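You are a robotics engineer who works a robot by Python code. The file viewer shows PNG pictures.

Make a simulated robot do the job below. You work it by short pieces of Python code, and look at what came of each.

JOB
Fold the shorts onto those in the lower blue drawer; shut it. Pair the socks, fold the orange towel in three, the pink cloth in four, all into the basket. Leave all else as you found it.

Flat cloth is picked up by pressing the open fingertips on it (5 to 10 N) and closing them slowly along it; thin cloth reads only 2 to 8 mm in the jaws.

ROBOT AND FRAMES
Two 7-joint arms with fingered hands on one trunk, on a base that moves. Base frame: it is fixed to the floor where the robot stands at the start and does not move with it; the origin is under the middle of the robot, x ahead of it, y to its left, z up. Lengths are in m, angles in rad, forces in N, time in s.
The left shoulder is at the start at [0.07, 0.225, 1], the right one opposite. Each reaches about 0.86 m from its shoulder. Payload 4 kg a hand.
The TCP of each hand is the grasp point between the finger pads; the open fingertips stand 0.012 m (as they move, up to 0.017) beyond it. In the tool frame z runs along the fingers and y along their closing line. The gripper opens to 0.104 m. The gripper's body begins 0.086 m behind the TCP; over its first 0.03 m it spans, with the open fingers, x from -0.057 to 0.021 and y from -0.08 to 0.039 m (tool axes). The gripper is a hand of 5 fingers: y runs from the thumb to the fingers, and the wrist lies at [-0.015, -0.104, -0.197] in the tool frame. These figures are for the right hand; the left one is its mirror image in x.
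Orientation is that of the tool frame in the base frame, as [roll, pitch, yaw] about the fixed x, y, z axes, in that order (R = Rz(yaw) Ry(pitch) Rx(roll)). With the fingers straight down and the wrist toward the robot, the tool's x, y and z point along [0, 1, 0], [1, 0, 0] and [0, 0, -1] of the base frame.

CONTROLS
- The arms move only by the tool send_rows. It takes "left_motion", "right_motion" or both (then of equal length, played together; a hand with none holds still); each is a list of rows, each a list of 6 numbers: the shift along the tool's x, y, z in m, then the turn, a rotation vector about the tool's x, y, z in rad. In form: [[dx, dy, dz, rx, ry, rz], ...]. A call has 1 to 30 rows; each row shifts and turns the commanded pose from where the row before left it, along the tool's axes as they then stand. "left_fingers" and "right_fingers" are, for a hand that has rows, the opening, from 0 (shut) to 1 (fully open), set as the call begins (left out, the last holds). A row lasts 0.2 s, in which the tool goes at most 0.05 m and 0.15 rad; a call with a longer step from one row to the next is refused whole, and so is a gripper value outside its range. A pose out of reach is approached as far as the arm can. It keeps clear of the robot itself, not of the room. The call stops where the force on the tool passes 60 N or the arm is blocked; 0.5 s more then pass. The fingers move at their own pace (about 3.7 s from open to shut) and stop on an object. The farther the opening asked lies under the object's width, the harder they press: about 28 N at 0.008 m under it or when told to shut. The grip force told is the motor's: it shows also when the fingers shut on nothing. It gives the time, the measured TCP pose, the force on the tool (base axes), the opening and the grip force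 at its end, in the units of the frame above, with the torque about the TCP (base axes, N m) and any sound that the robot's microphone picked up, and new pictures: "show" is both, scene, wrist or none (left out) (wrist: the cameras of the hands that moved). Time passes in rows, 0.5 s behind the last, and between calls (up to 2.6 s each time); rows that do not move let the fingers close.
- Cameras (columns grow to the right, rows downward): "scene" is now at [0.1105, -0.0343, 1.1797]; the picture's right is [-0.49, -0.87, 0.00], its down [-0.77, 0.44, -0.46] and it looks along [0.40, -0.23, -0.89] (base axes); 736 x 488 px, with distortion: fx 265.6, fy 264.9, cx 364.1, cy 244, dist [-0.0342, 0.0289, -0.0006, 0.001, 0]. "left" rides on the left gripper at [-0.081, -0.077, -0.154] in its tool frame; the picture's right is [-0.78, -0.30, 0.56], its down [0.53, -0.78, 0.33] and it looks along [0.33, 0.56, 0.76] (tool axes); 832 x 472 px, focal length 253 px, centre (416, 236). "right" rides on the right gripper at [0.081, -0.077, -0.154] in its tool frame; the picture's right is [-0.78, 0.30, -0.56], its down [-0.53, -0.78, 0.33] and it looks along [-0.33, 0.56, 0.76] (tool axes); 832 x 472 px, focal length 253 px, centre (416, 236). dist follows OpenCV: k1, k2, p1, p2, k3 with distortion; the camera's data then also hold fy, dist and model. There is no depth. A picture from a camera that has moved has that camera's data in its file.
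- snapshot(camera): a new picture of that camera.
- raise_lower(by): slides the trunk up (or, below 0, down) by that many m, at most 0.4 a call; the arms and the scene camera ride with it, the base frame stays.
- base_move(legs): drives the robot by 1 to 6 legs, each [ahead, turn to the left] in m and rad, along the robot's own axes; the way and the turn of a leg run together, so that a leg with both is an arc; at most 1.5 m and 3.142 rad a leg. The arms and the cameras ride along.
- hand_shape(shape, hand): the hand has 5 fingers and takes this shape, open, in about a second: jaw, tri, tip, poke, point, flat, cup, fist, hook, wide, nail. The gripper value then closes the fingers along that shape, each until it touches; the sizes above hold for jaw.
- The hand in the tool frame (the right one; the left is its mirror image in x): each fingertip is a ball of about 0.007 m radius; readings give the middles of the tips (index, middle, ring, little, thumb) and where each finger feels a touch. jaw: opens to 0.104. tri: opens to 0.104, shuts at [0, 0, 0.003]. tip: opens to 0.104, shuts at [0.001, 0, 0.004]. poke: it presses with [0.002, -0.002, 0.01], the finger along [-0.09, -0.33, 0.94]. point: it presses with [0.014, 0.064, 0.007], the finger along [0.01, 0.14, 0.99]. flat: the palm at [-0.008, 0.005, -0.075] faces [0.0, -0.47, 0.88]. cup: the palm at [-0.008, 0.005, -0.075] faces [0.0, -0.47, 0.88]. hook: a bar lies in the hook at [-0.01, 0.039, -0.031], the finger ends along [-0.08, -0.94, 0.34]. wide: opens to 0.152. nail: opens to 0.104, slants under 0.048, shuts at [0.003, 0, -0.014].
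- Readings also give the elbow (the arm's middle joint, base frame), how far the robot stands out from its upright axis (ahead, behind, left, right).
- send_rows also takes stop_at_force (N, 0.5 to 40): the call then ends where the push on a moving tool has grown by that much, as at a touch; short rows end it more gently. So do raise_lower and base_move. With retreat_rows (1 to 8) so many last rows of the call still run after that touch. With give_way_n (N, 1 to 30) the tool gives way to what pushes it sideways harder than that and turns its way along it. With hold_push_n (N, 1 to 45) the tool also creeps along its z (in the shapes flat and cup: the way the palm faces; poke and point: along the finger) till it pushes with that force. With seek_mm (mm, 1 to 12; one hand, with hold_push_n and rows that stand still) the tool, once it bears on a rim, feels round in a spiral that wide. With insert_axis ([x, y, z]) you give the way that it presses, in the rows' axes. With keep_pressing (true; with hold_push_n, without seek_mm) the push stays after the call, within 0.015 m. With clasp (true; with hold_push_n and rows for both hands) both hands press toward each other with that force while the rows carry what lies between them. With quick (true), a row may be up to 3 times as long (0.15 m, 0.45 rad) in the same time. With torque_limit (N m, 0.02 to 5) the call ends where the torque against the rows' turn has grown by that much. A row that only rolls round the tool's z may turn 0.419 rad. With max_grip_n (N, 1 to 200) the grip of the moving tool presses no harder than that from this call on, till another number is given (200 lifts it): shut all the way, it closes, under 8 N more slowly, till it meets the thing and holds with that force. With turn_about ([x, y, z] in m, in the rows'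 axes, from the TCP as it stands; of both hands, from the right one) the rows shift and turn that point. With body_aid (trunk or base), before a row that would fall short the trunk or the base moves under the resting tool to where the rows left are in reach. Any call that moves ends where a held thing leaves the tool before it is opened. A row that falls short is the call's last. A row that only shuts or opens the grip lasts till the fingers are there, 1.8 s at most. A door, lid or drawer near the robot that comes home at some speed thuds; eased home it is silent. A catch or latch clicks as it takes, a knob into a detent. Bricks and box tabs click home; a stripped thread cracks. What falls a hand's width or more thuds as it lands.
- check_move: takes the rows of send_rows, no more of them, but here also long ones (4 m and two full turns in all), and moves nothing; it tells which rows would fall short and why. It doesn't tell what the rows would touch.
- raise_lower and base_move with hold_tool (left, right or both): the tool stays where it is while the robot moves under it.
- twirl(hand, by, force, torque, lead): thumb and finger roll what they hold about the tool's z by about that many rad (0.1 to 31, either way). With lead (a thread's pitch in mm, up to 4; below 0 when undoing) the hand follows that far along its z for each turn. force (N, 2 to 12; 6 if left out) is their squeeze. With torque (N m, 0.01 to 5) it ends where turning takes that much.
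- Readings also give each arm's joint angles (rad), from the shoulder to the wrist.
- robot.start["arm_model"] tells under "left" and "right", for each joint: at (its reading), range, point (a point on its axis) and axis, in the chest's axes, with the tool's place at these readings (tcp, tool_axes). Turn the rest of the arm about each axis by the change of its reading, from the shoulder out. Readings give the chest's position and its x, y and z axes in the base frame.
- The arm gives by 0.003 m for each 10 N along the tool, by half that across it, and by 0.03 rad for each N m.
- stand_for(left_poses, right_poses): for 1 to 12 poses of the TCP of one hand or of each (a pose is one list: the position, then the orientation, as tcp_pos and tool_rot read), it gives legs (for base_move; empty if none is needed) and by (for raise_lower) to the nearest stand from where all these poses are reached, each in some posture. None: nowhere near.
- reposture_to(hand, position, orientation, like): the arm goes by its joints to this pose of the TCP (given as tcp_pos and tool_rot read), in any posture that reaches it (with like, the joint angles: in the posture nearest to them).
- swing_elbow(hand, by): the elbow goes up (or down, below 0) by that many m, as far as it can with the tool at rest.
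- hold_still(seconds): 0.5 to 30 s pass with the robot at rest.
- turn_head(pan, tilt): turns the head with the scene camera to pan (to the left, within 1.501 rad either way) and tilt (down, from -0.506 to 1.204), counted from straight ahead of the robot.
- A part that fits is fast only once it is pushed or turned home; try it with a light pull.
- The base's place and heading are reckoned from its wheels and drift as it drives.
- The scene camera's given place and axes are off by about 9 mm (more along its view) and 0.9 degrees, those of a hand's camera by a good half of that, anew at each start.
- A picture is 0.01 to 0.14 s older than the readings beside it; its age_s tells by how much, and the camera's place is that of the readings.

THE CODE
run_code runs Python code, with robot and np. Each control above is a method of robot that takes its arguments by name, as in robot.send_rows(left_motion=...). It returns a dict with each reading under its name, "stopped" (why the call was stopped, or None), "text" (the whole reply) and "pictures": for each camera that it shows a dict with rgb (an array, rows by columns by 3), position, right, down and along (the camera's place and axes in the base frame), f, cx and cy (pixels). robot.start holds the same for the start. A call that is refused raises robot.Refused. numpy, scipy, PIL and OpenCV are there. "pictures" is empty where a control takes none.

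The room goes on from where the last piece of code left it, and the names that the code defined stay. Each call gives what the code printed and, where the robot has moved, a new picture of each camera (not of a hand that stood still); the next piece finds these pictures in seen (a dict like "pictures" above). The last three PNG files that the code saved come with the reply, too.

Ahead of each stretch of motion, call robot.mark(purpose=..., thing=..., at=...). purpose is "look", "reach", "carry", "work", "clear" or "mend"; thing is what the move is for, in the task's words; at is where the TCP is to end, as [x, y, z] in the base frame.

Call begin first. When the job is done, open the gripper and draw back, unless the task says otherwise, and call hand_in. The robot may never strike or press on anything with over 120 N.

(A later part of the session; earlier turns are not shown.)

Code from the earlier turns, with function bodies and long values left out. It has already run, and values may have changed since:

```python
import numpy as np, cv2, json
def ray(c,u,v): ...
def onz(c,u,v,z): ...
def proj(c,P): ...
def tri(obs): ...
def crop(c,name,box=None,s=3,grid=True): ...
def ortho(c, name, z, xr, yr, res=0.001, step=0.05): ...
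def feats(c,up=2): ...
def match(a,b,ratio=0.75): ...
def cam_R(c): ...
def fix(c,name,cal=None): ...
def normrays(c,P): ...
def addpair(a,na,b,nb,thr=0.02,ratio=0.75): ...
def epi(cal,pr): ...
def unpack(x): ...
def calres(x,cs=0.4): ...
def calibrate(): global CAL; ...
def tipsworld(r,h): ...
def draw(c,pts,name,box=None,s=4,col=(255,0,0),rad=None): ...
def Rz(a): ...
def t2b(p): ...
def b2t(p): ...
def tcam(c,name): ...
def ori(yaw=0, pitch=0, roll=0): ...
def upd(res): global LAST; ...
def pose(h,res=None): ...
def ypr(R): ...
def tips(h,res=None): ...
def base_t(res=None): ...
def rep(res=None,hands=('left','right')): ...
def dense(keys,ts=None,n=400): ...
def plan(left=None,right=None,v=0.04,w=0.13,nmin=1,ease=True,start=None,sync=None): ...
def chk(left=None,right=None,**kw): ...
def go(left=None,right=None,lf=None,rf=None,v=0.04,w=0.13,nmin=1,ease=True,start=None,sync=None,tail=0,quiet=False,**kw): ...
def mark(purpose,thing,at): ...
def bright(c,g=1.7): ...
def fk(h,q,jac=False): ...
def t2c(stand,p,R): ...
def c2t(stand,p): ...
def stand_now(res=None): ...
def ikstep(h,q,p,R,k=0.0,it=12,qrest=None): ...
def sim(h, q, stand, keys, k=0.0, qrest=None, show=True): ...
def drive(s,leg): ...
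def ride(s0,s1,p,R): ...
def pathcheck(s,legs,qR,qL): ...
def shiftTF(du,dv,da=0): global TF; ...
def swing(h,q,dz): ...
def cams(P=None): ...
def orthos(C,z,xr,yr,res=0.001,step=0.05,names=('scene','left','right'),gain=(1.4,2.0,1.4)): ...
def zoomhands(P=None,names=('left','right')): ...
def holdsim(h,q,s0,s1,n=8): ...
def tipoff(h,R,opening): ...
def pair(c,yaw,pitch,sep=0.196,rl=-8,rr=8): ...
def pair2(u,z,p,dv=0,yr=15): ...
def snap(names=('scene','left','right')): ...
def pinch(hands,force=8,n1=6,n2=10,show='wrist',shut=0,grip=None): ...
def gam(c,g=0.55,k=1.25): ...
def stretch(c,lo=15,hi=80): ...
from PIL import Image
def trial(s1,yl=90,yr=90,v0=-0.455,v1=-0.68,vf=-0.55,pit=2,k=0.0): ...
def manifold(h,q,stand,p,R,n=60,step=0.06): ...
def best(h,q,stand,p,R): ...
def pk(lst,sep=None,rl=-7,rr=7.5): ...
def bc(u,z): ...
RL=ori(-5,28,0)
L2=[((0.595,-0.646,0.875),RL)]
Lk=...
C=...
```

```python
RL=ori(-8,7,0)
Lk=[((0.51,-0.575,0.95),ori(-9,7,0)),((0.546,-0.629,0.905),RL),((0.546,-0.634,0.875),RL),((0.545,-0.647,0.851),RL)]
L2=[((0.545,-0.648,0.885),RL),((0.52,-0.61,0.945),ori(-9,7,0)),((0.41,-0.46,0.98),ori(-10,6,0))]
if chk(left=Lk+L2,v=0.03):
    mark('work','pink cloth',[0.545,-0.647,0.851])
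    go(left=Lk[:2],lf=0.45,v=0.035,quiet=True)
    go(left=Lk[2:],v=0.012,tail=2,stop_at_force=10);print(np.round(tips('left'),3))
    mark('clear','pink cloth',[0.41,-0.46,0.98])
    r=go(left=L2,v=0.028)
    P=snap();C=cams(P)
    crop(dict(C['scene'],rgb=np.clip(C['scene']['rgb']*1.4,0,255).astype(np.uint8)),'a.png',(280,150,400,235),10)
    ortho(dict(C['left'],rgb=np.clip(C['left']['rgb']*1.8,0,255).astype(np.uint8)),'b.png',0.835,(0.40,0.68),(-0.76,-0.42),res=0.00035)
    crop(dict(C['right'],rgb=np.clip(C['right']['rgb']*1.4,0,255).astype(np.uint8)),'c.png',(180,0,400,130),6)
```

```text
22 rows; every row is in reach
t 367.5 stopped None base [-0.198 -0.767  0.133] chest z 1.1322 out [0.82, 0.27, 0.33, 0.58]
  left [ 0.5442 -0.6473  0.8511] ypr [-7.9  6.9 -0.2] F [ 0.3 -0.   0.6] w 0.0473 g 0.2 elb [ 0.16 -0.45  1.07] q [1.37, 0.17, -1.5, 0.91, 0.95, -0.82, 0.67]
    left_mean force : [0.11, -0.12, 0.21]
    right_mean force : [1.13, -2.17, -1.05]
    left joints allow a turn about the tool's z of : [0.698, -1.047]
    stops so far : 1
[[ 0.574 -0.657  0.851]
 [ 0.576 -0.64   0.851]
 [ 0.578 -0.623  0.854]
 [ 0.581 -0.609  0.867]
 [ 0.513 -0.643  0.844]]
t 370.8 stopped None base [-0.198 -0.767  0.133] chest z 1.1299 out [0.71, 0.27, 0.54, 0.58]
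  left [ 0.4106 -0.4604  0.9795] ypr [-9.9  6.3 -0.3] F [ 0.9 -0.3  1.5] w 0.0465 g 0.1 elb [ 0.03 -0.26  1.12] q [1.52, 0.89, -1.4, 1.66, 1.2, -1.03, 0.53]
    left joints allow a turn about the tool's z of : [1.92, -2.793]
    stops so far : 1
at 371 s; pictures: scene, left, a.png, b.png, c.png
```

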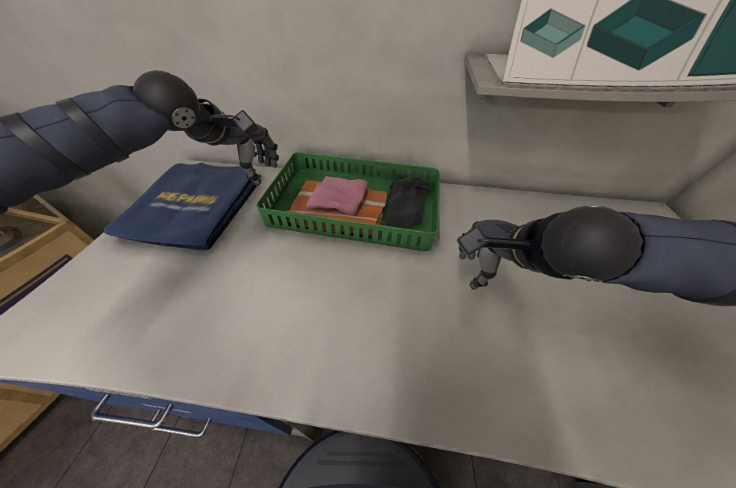

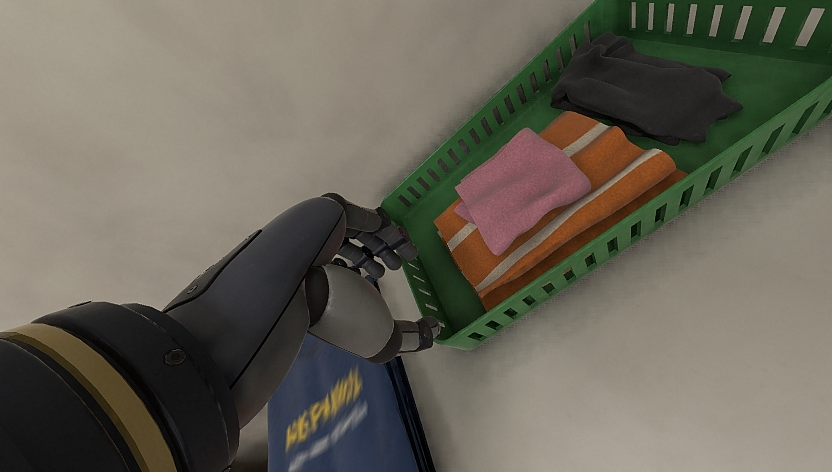

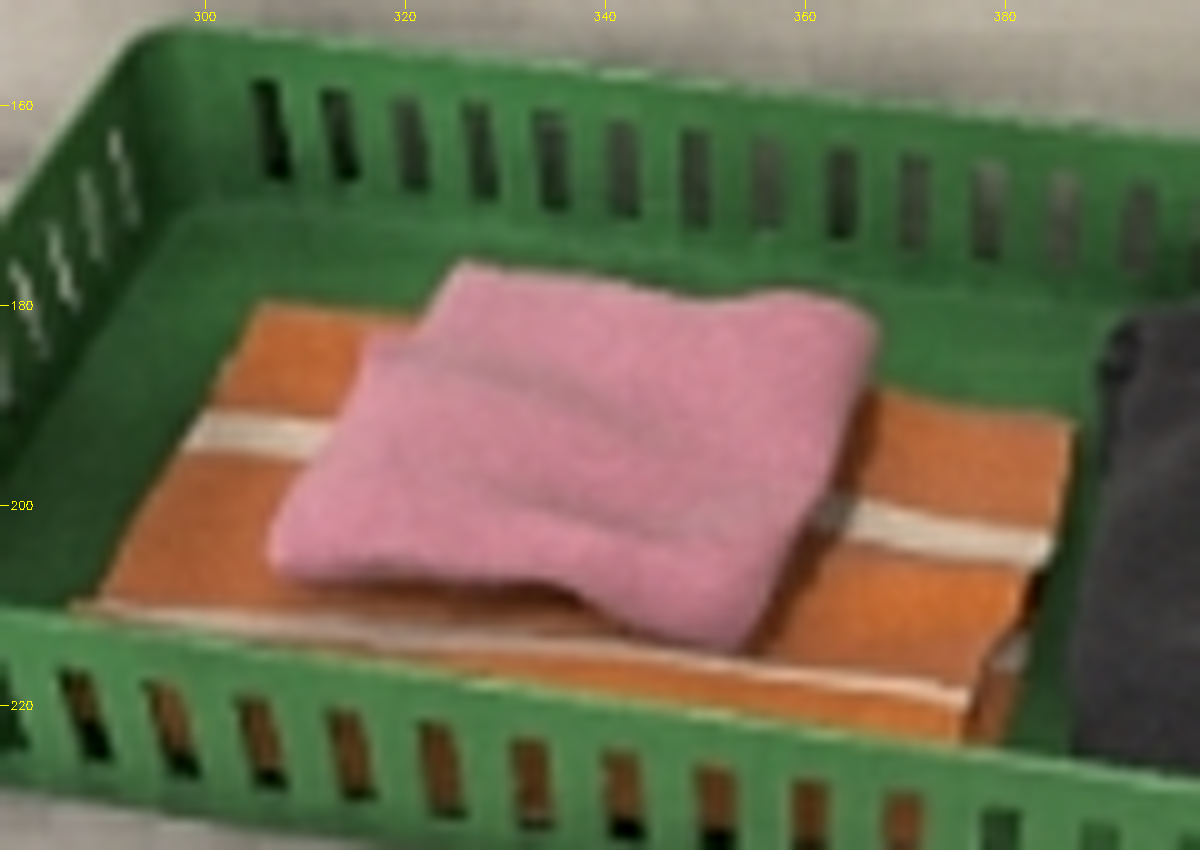

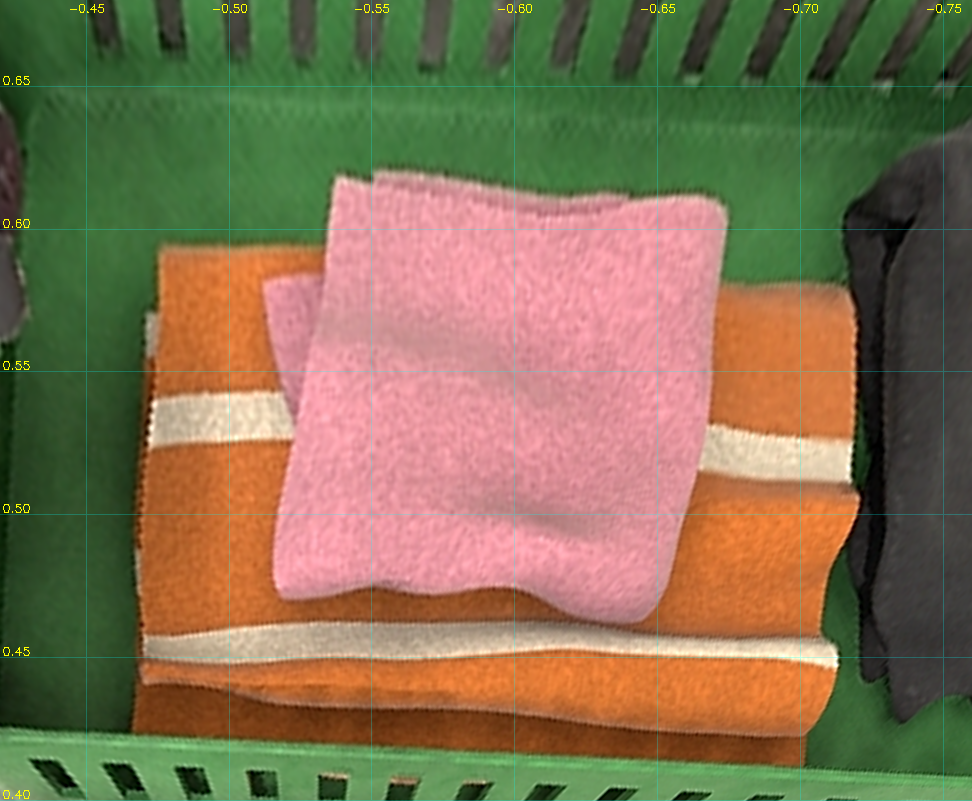

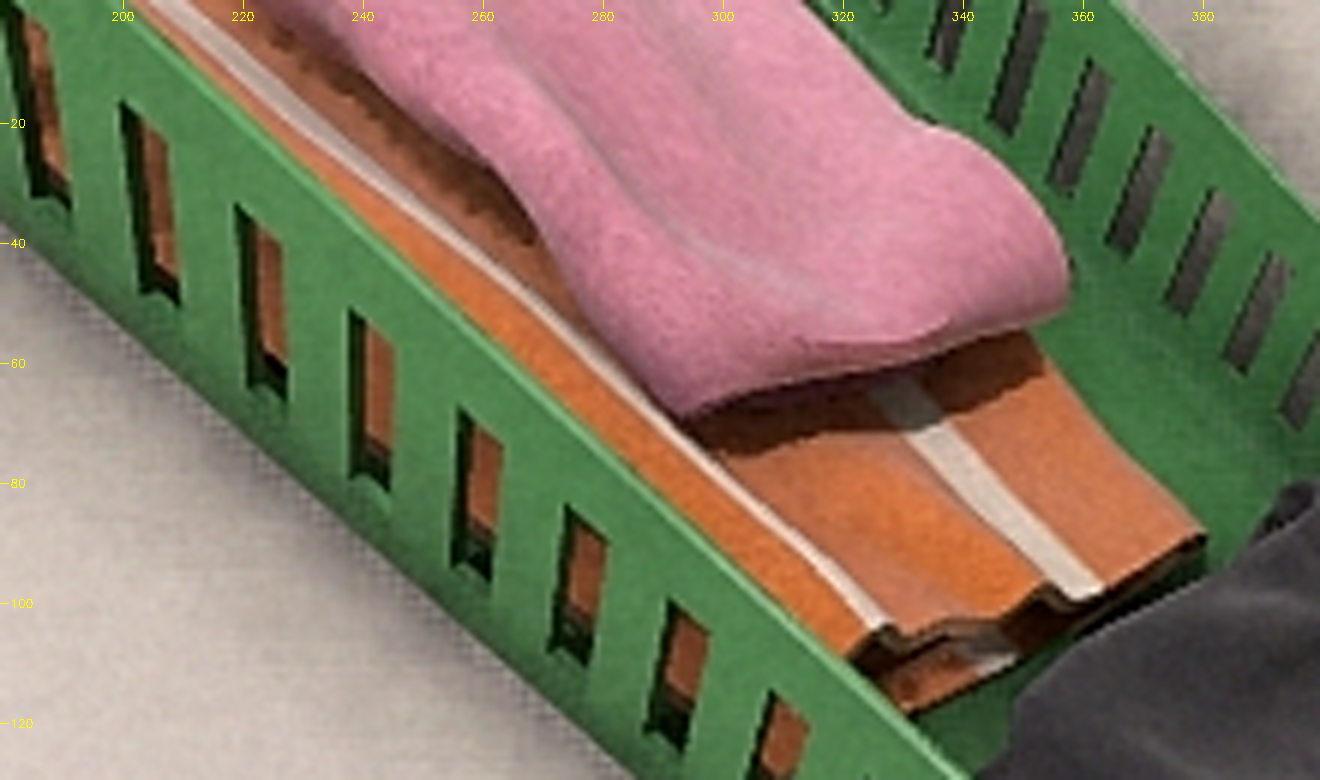

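```python
pr,Rr_=pose('right')
Lk=[((0.29,-0.42,1.0),ori(-8,4,0))]
Rk=[(pr+[0.005,-0.01,0.03],Rr_)]
if chk(left=Lk,right=Rk):
    mark('clear','pink cloth',[0.29,-0.42,1.0])
    go(left=Lk,right=Rk,lf=1.0,rf=1.0,v=0.025,tail=3)
    P=snap();C=cams(P)
    Image.fromarray(np.clip(P['scene']['rgb']*1.25,0,255).astype(np.uint8)).resize((1472,976),Image.LANCZOS).save('a.png')
    ortho(dict(C['scene'],rgb=np.clip(C['scene']['rgb']*1.4,0,255).astype(np.uint8)),'b.png',0.868,(0.2,0.75),(-0.95,0.0),res=0.0008)
```

```text
5 rows; every row is in reach
t 372.9 stopped None base [-0.198 -0.767  0.133] chest z 1.1303 out [0.61, 0.27, 0.6, 0.58]
  left [ 0.2896 -0.42    1.0005] ypr [-8.2  3.9  0.1] F [ 0.6 -1.4  0. ] w 0.1017 g 0.1 elb [-0.07 -0.21  1.13] q [1.56, 1.24, -1.36, 2.04, 1.28, -1.14, 0.59]
  right [ 0.255  -0.91    0.9571] ypr [7.8 1.9 3.2] F [-1.3  0.3 -1.6] w 0.0953 g 0.2 elb [ 0.08 -1.25  1.14] q [1.61, 1.18, -1.53, 2.47, 1.0, -1.38, 1.36]
    left_mean force : [1.26, -1.76, -0.51]
    right_mean force : [-1.19, 0.53, -1.48]
    left joints allow a turn about the tool's z of : [3.316, -2.793]
    right joints allow a turn about the tool's z of : [1.571, -4.189]
    stops so far : 1
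at 374 s; pictures: scene, right, left, a.png, b.png
```

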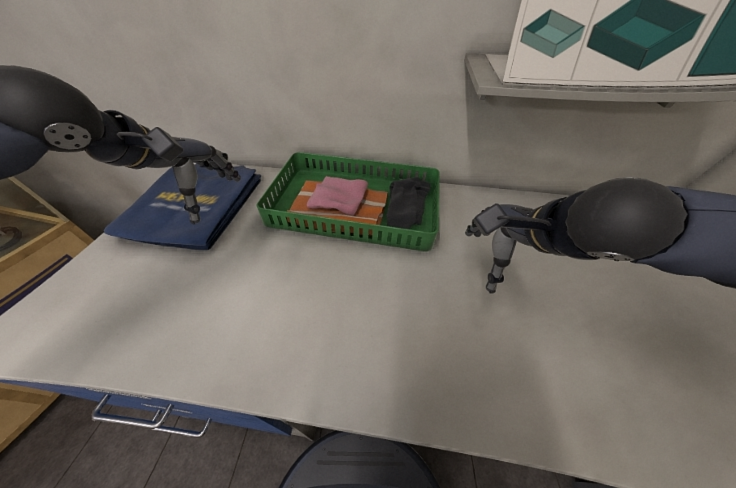

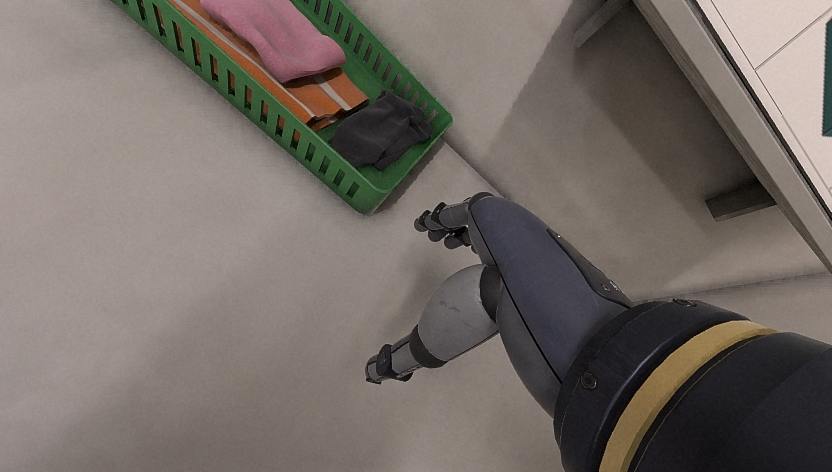

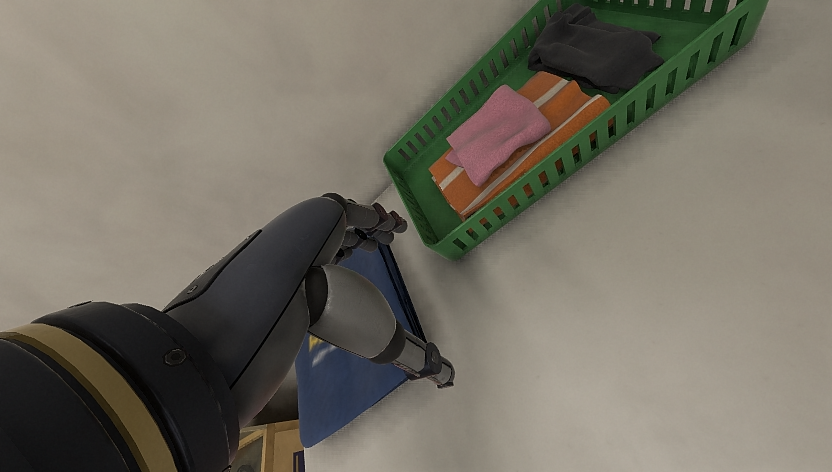

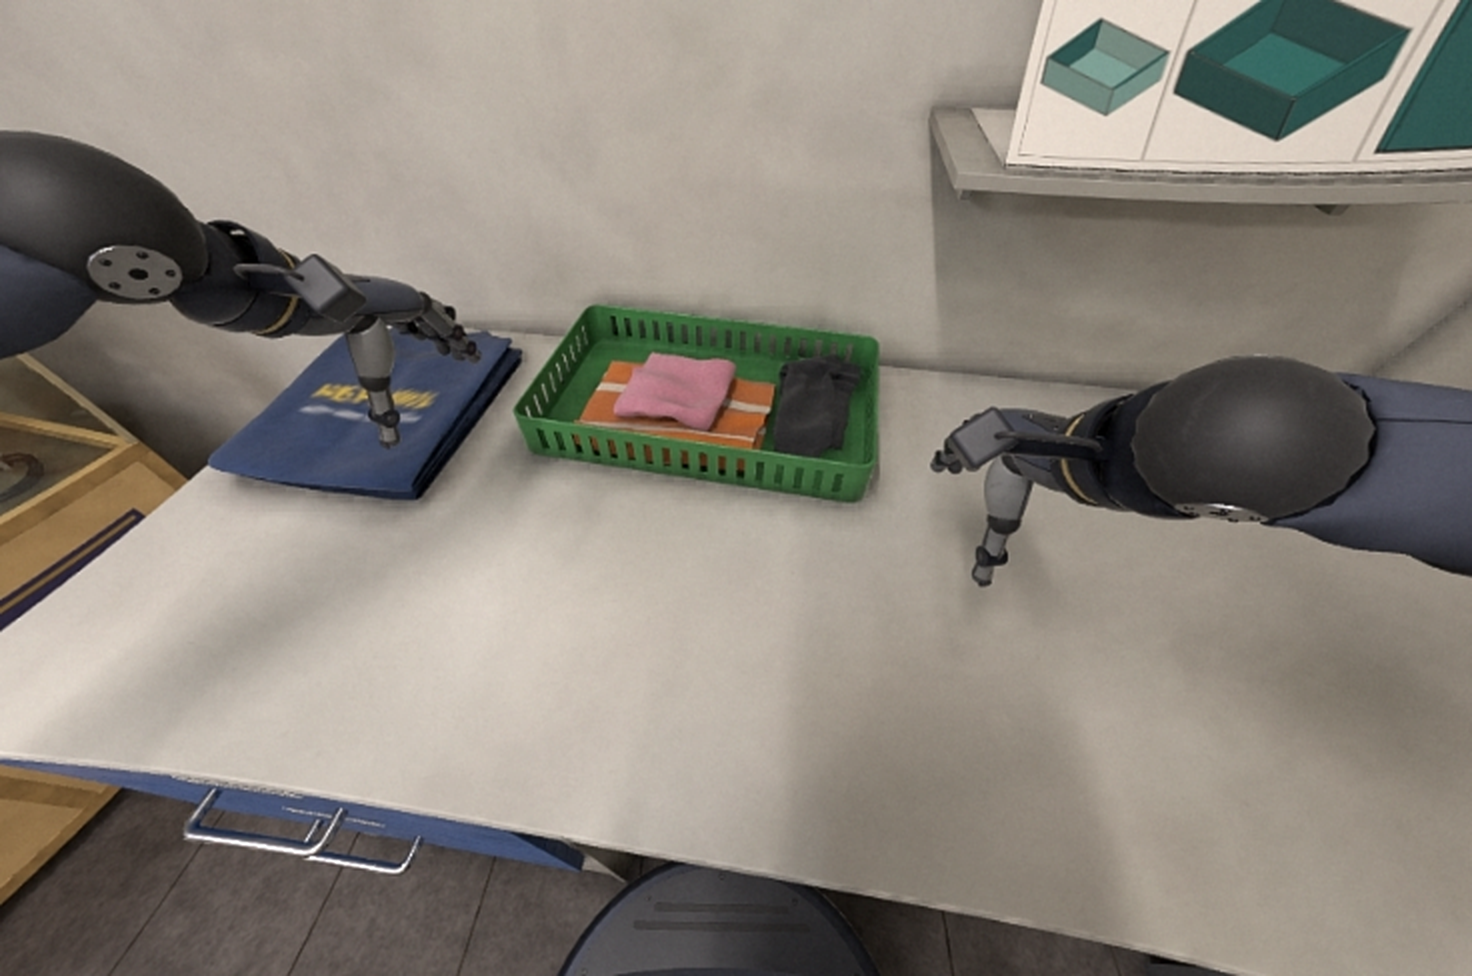

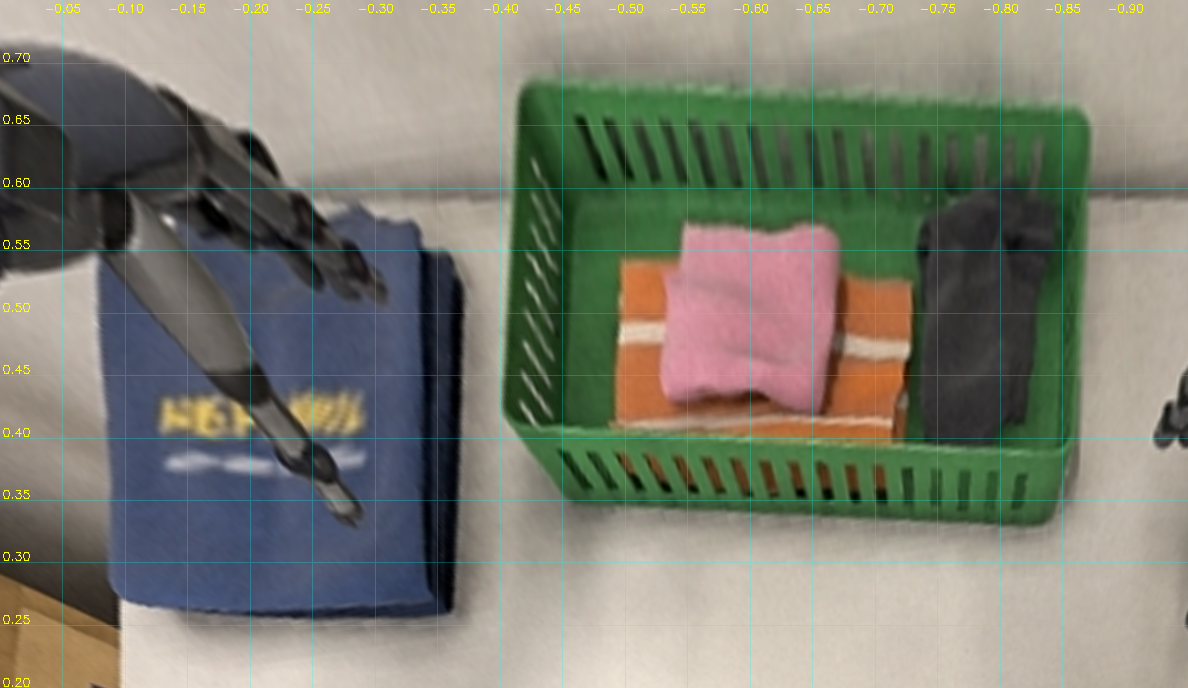

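Request:
hand_in()

```text
Handed in.
```

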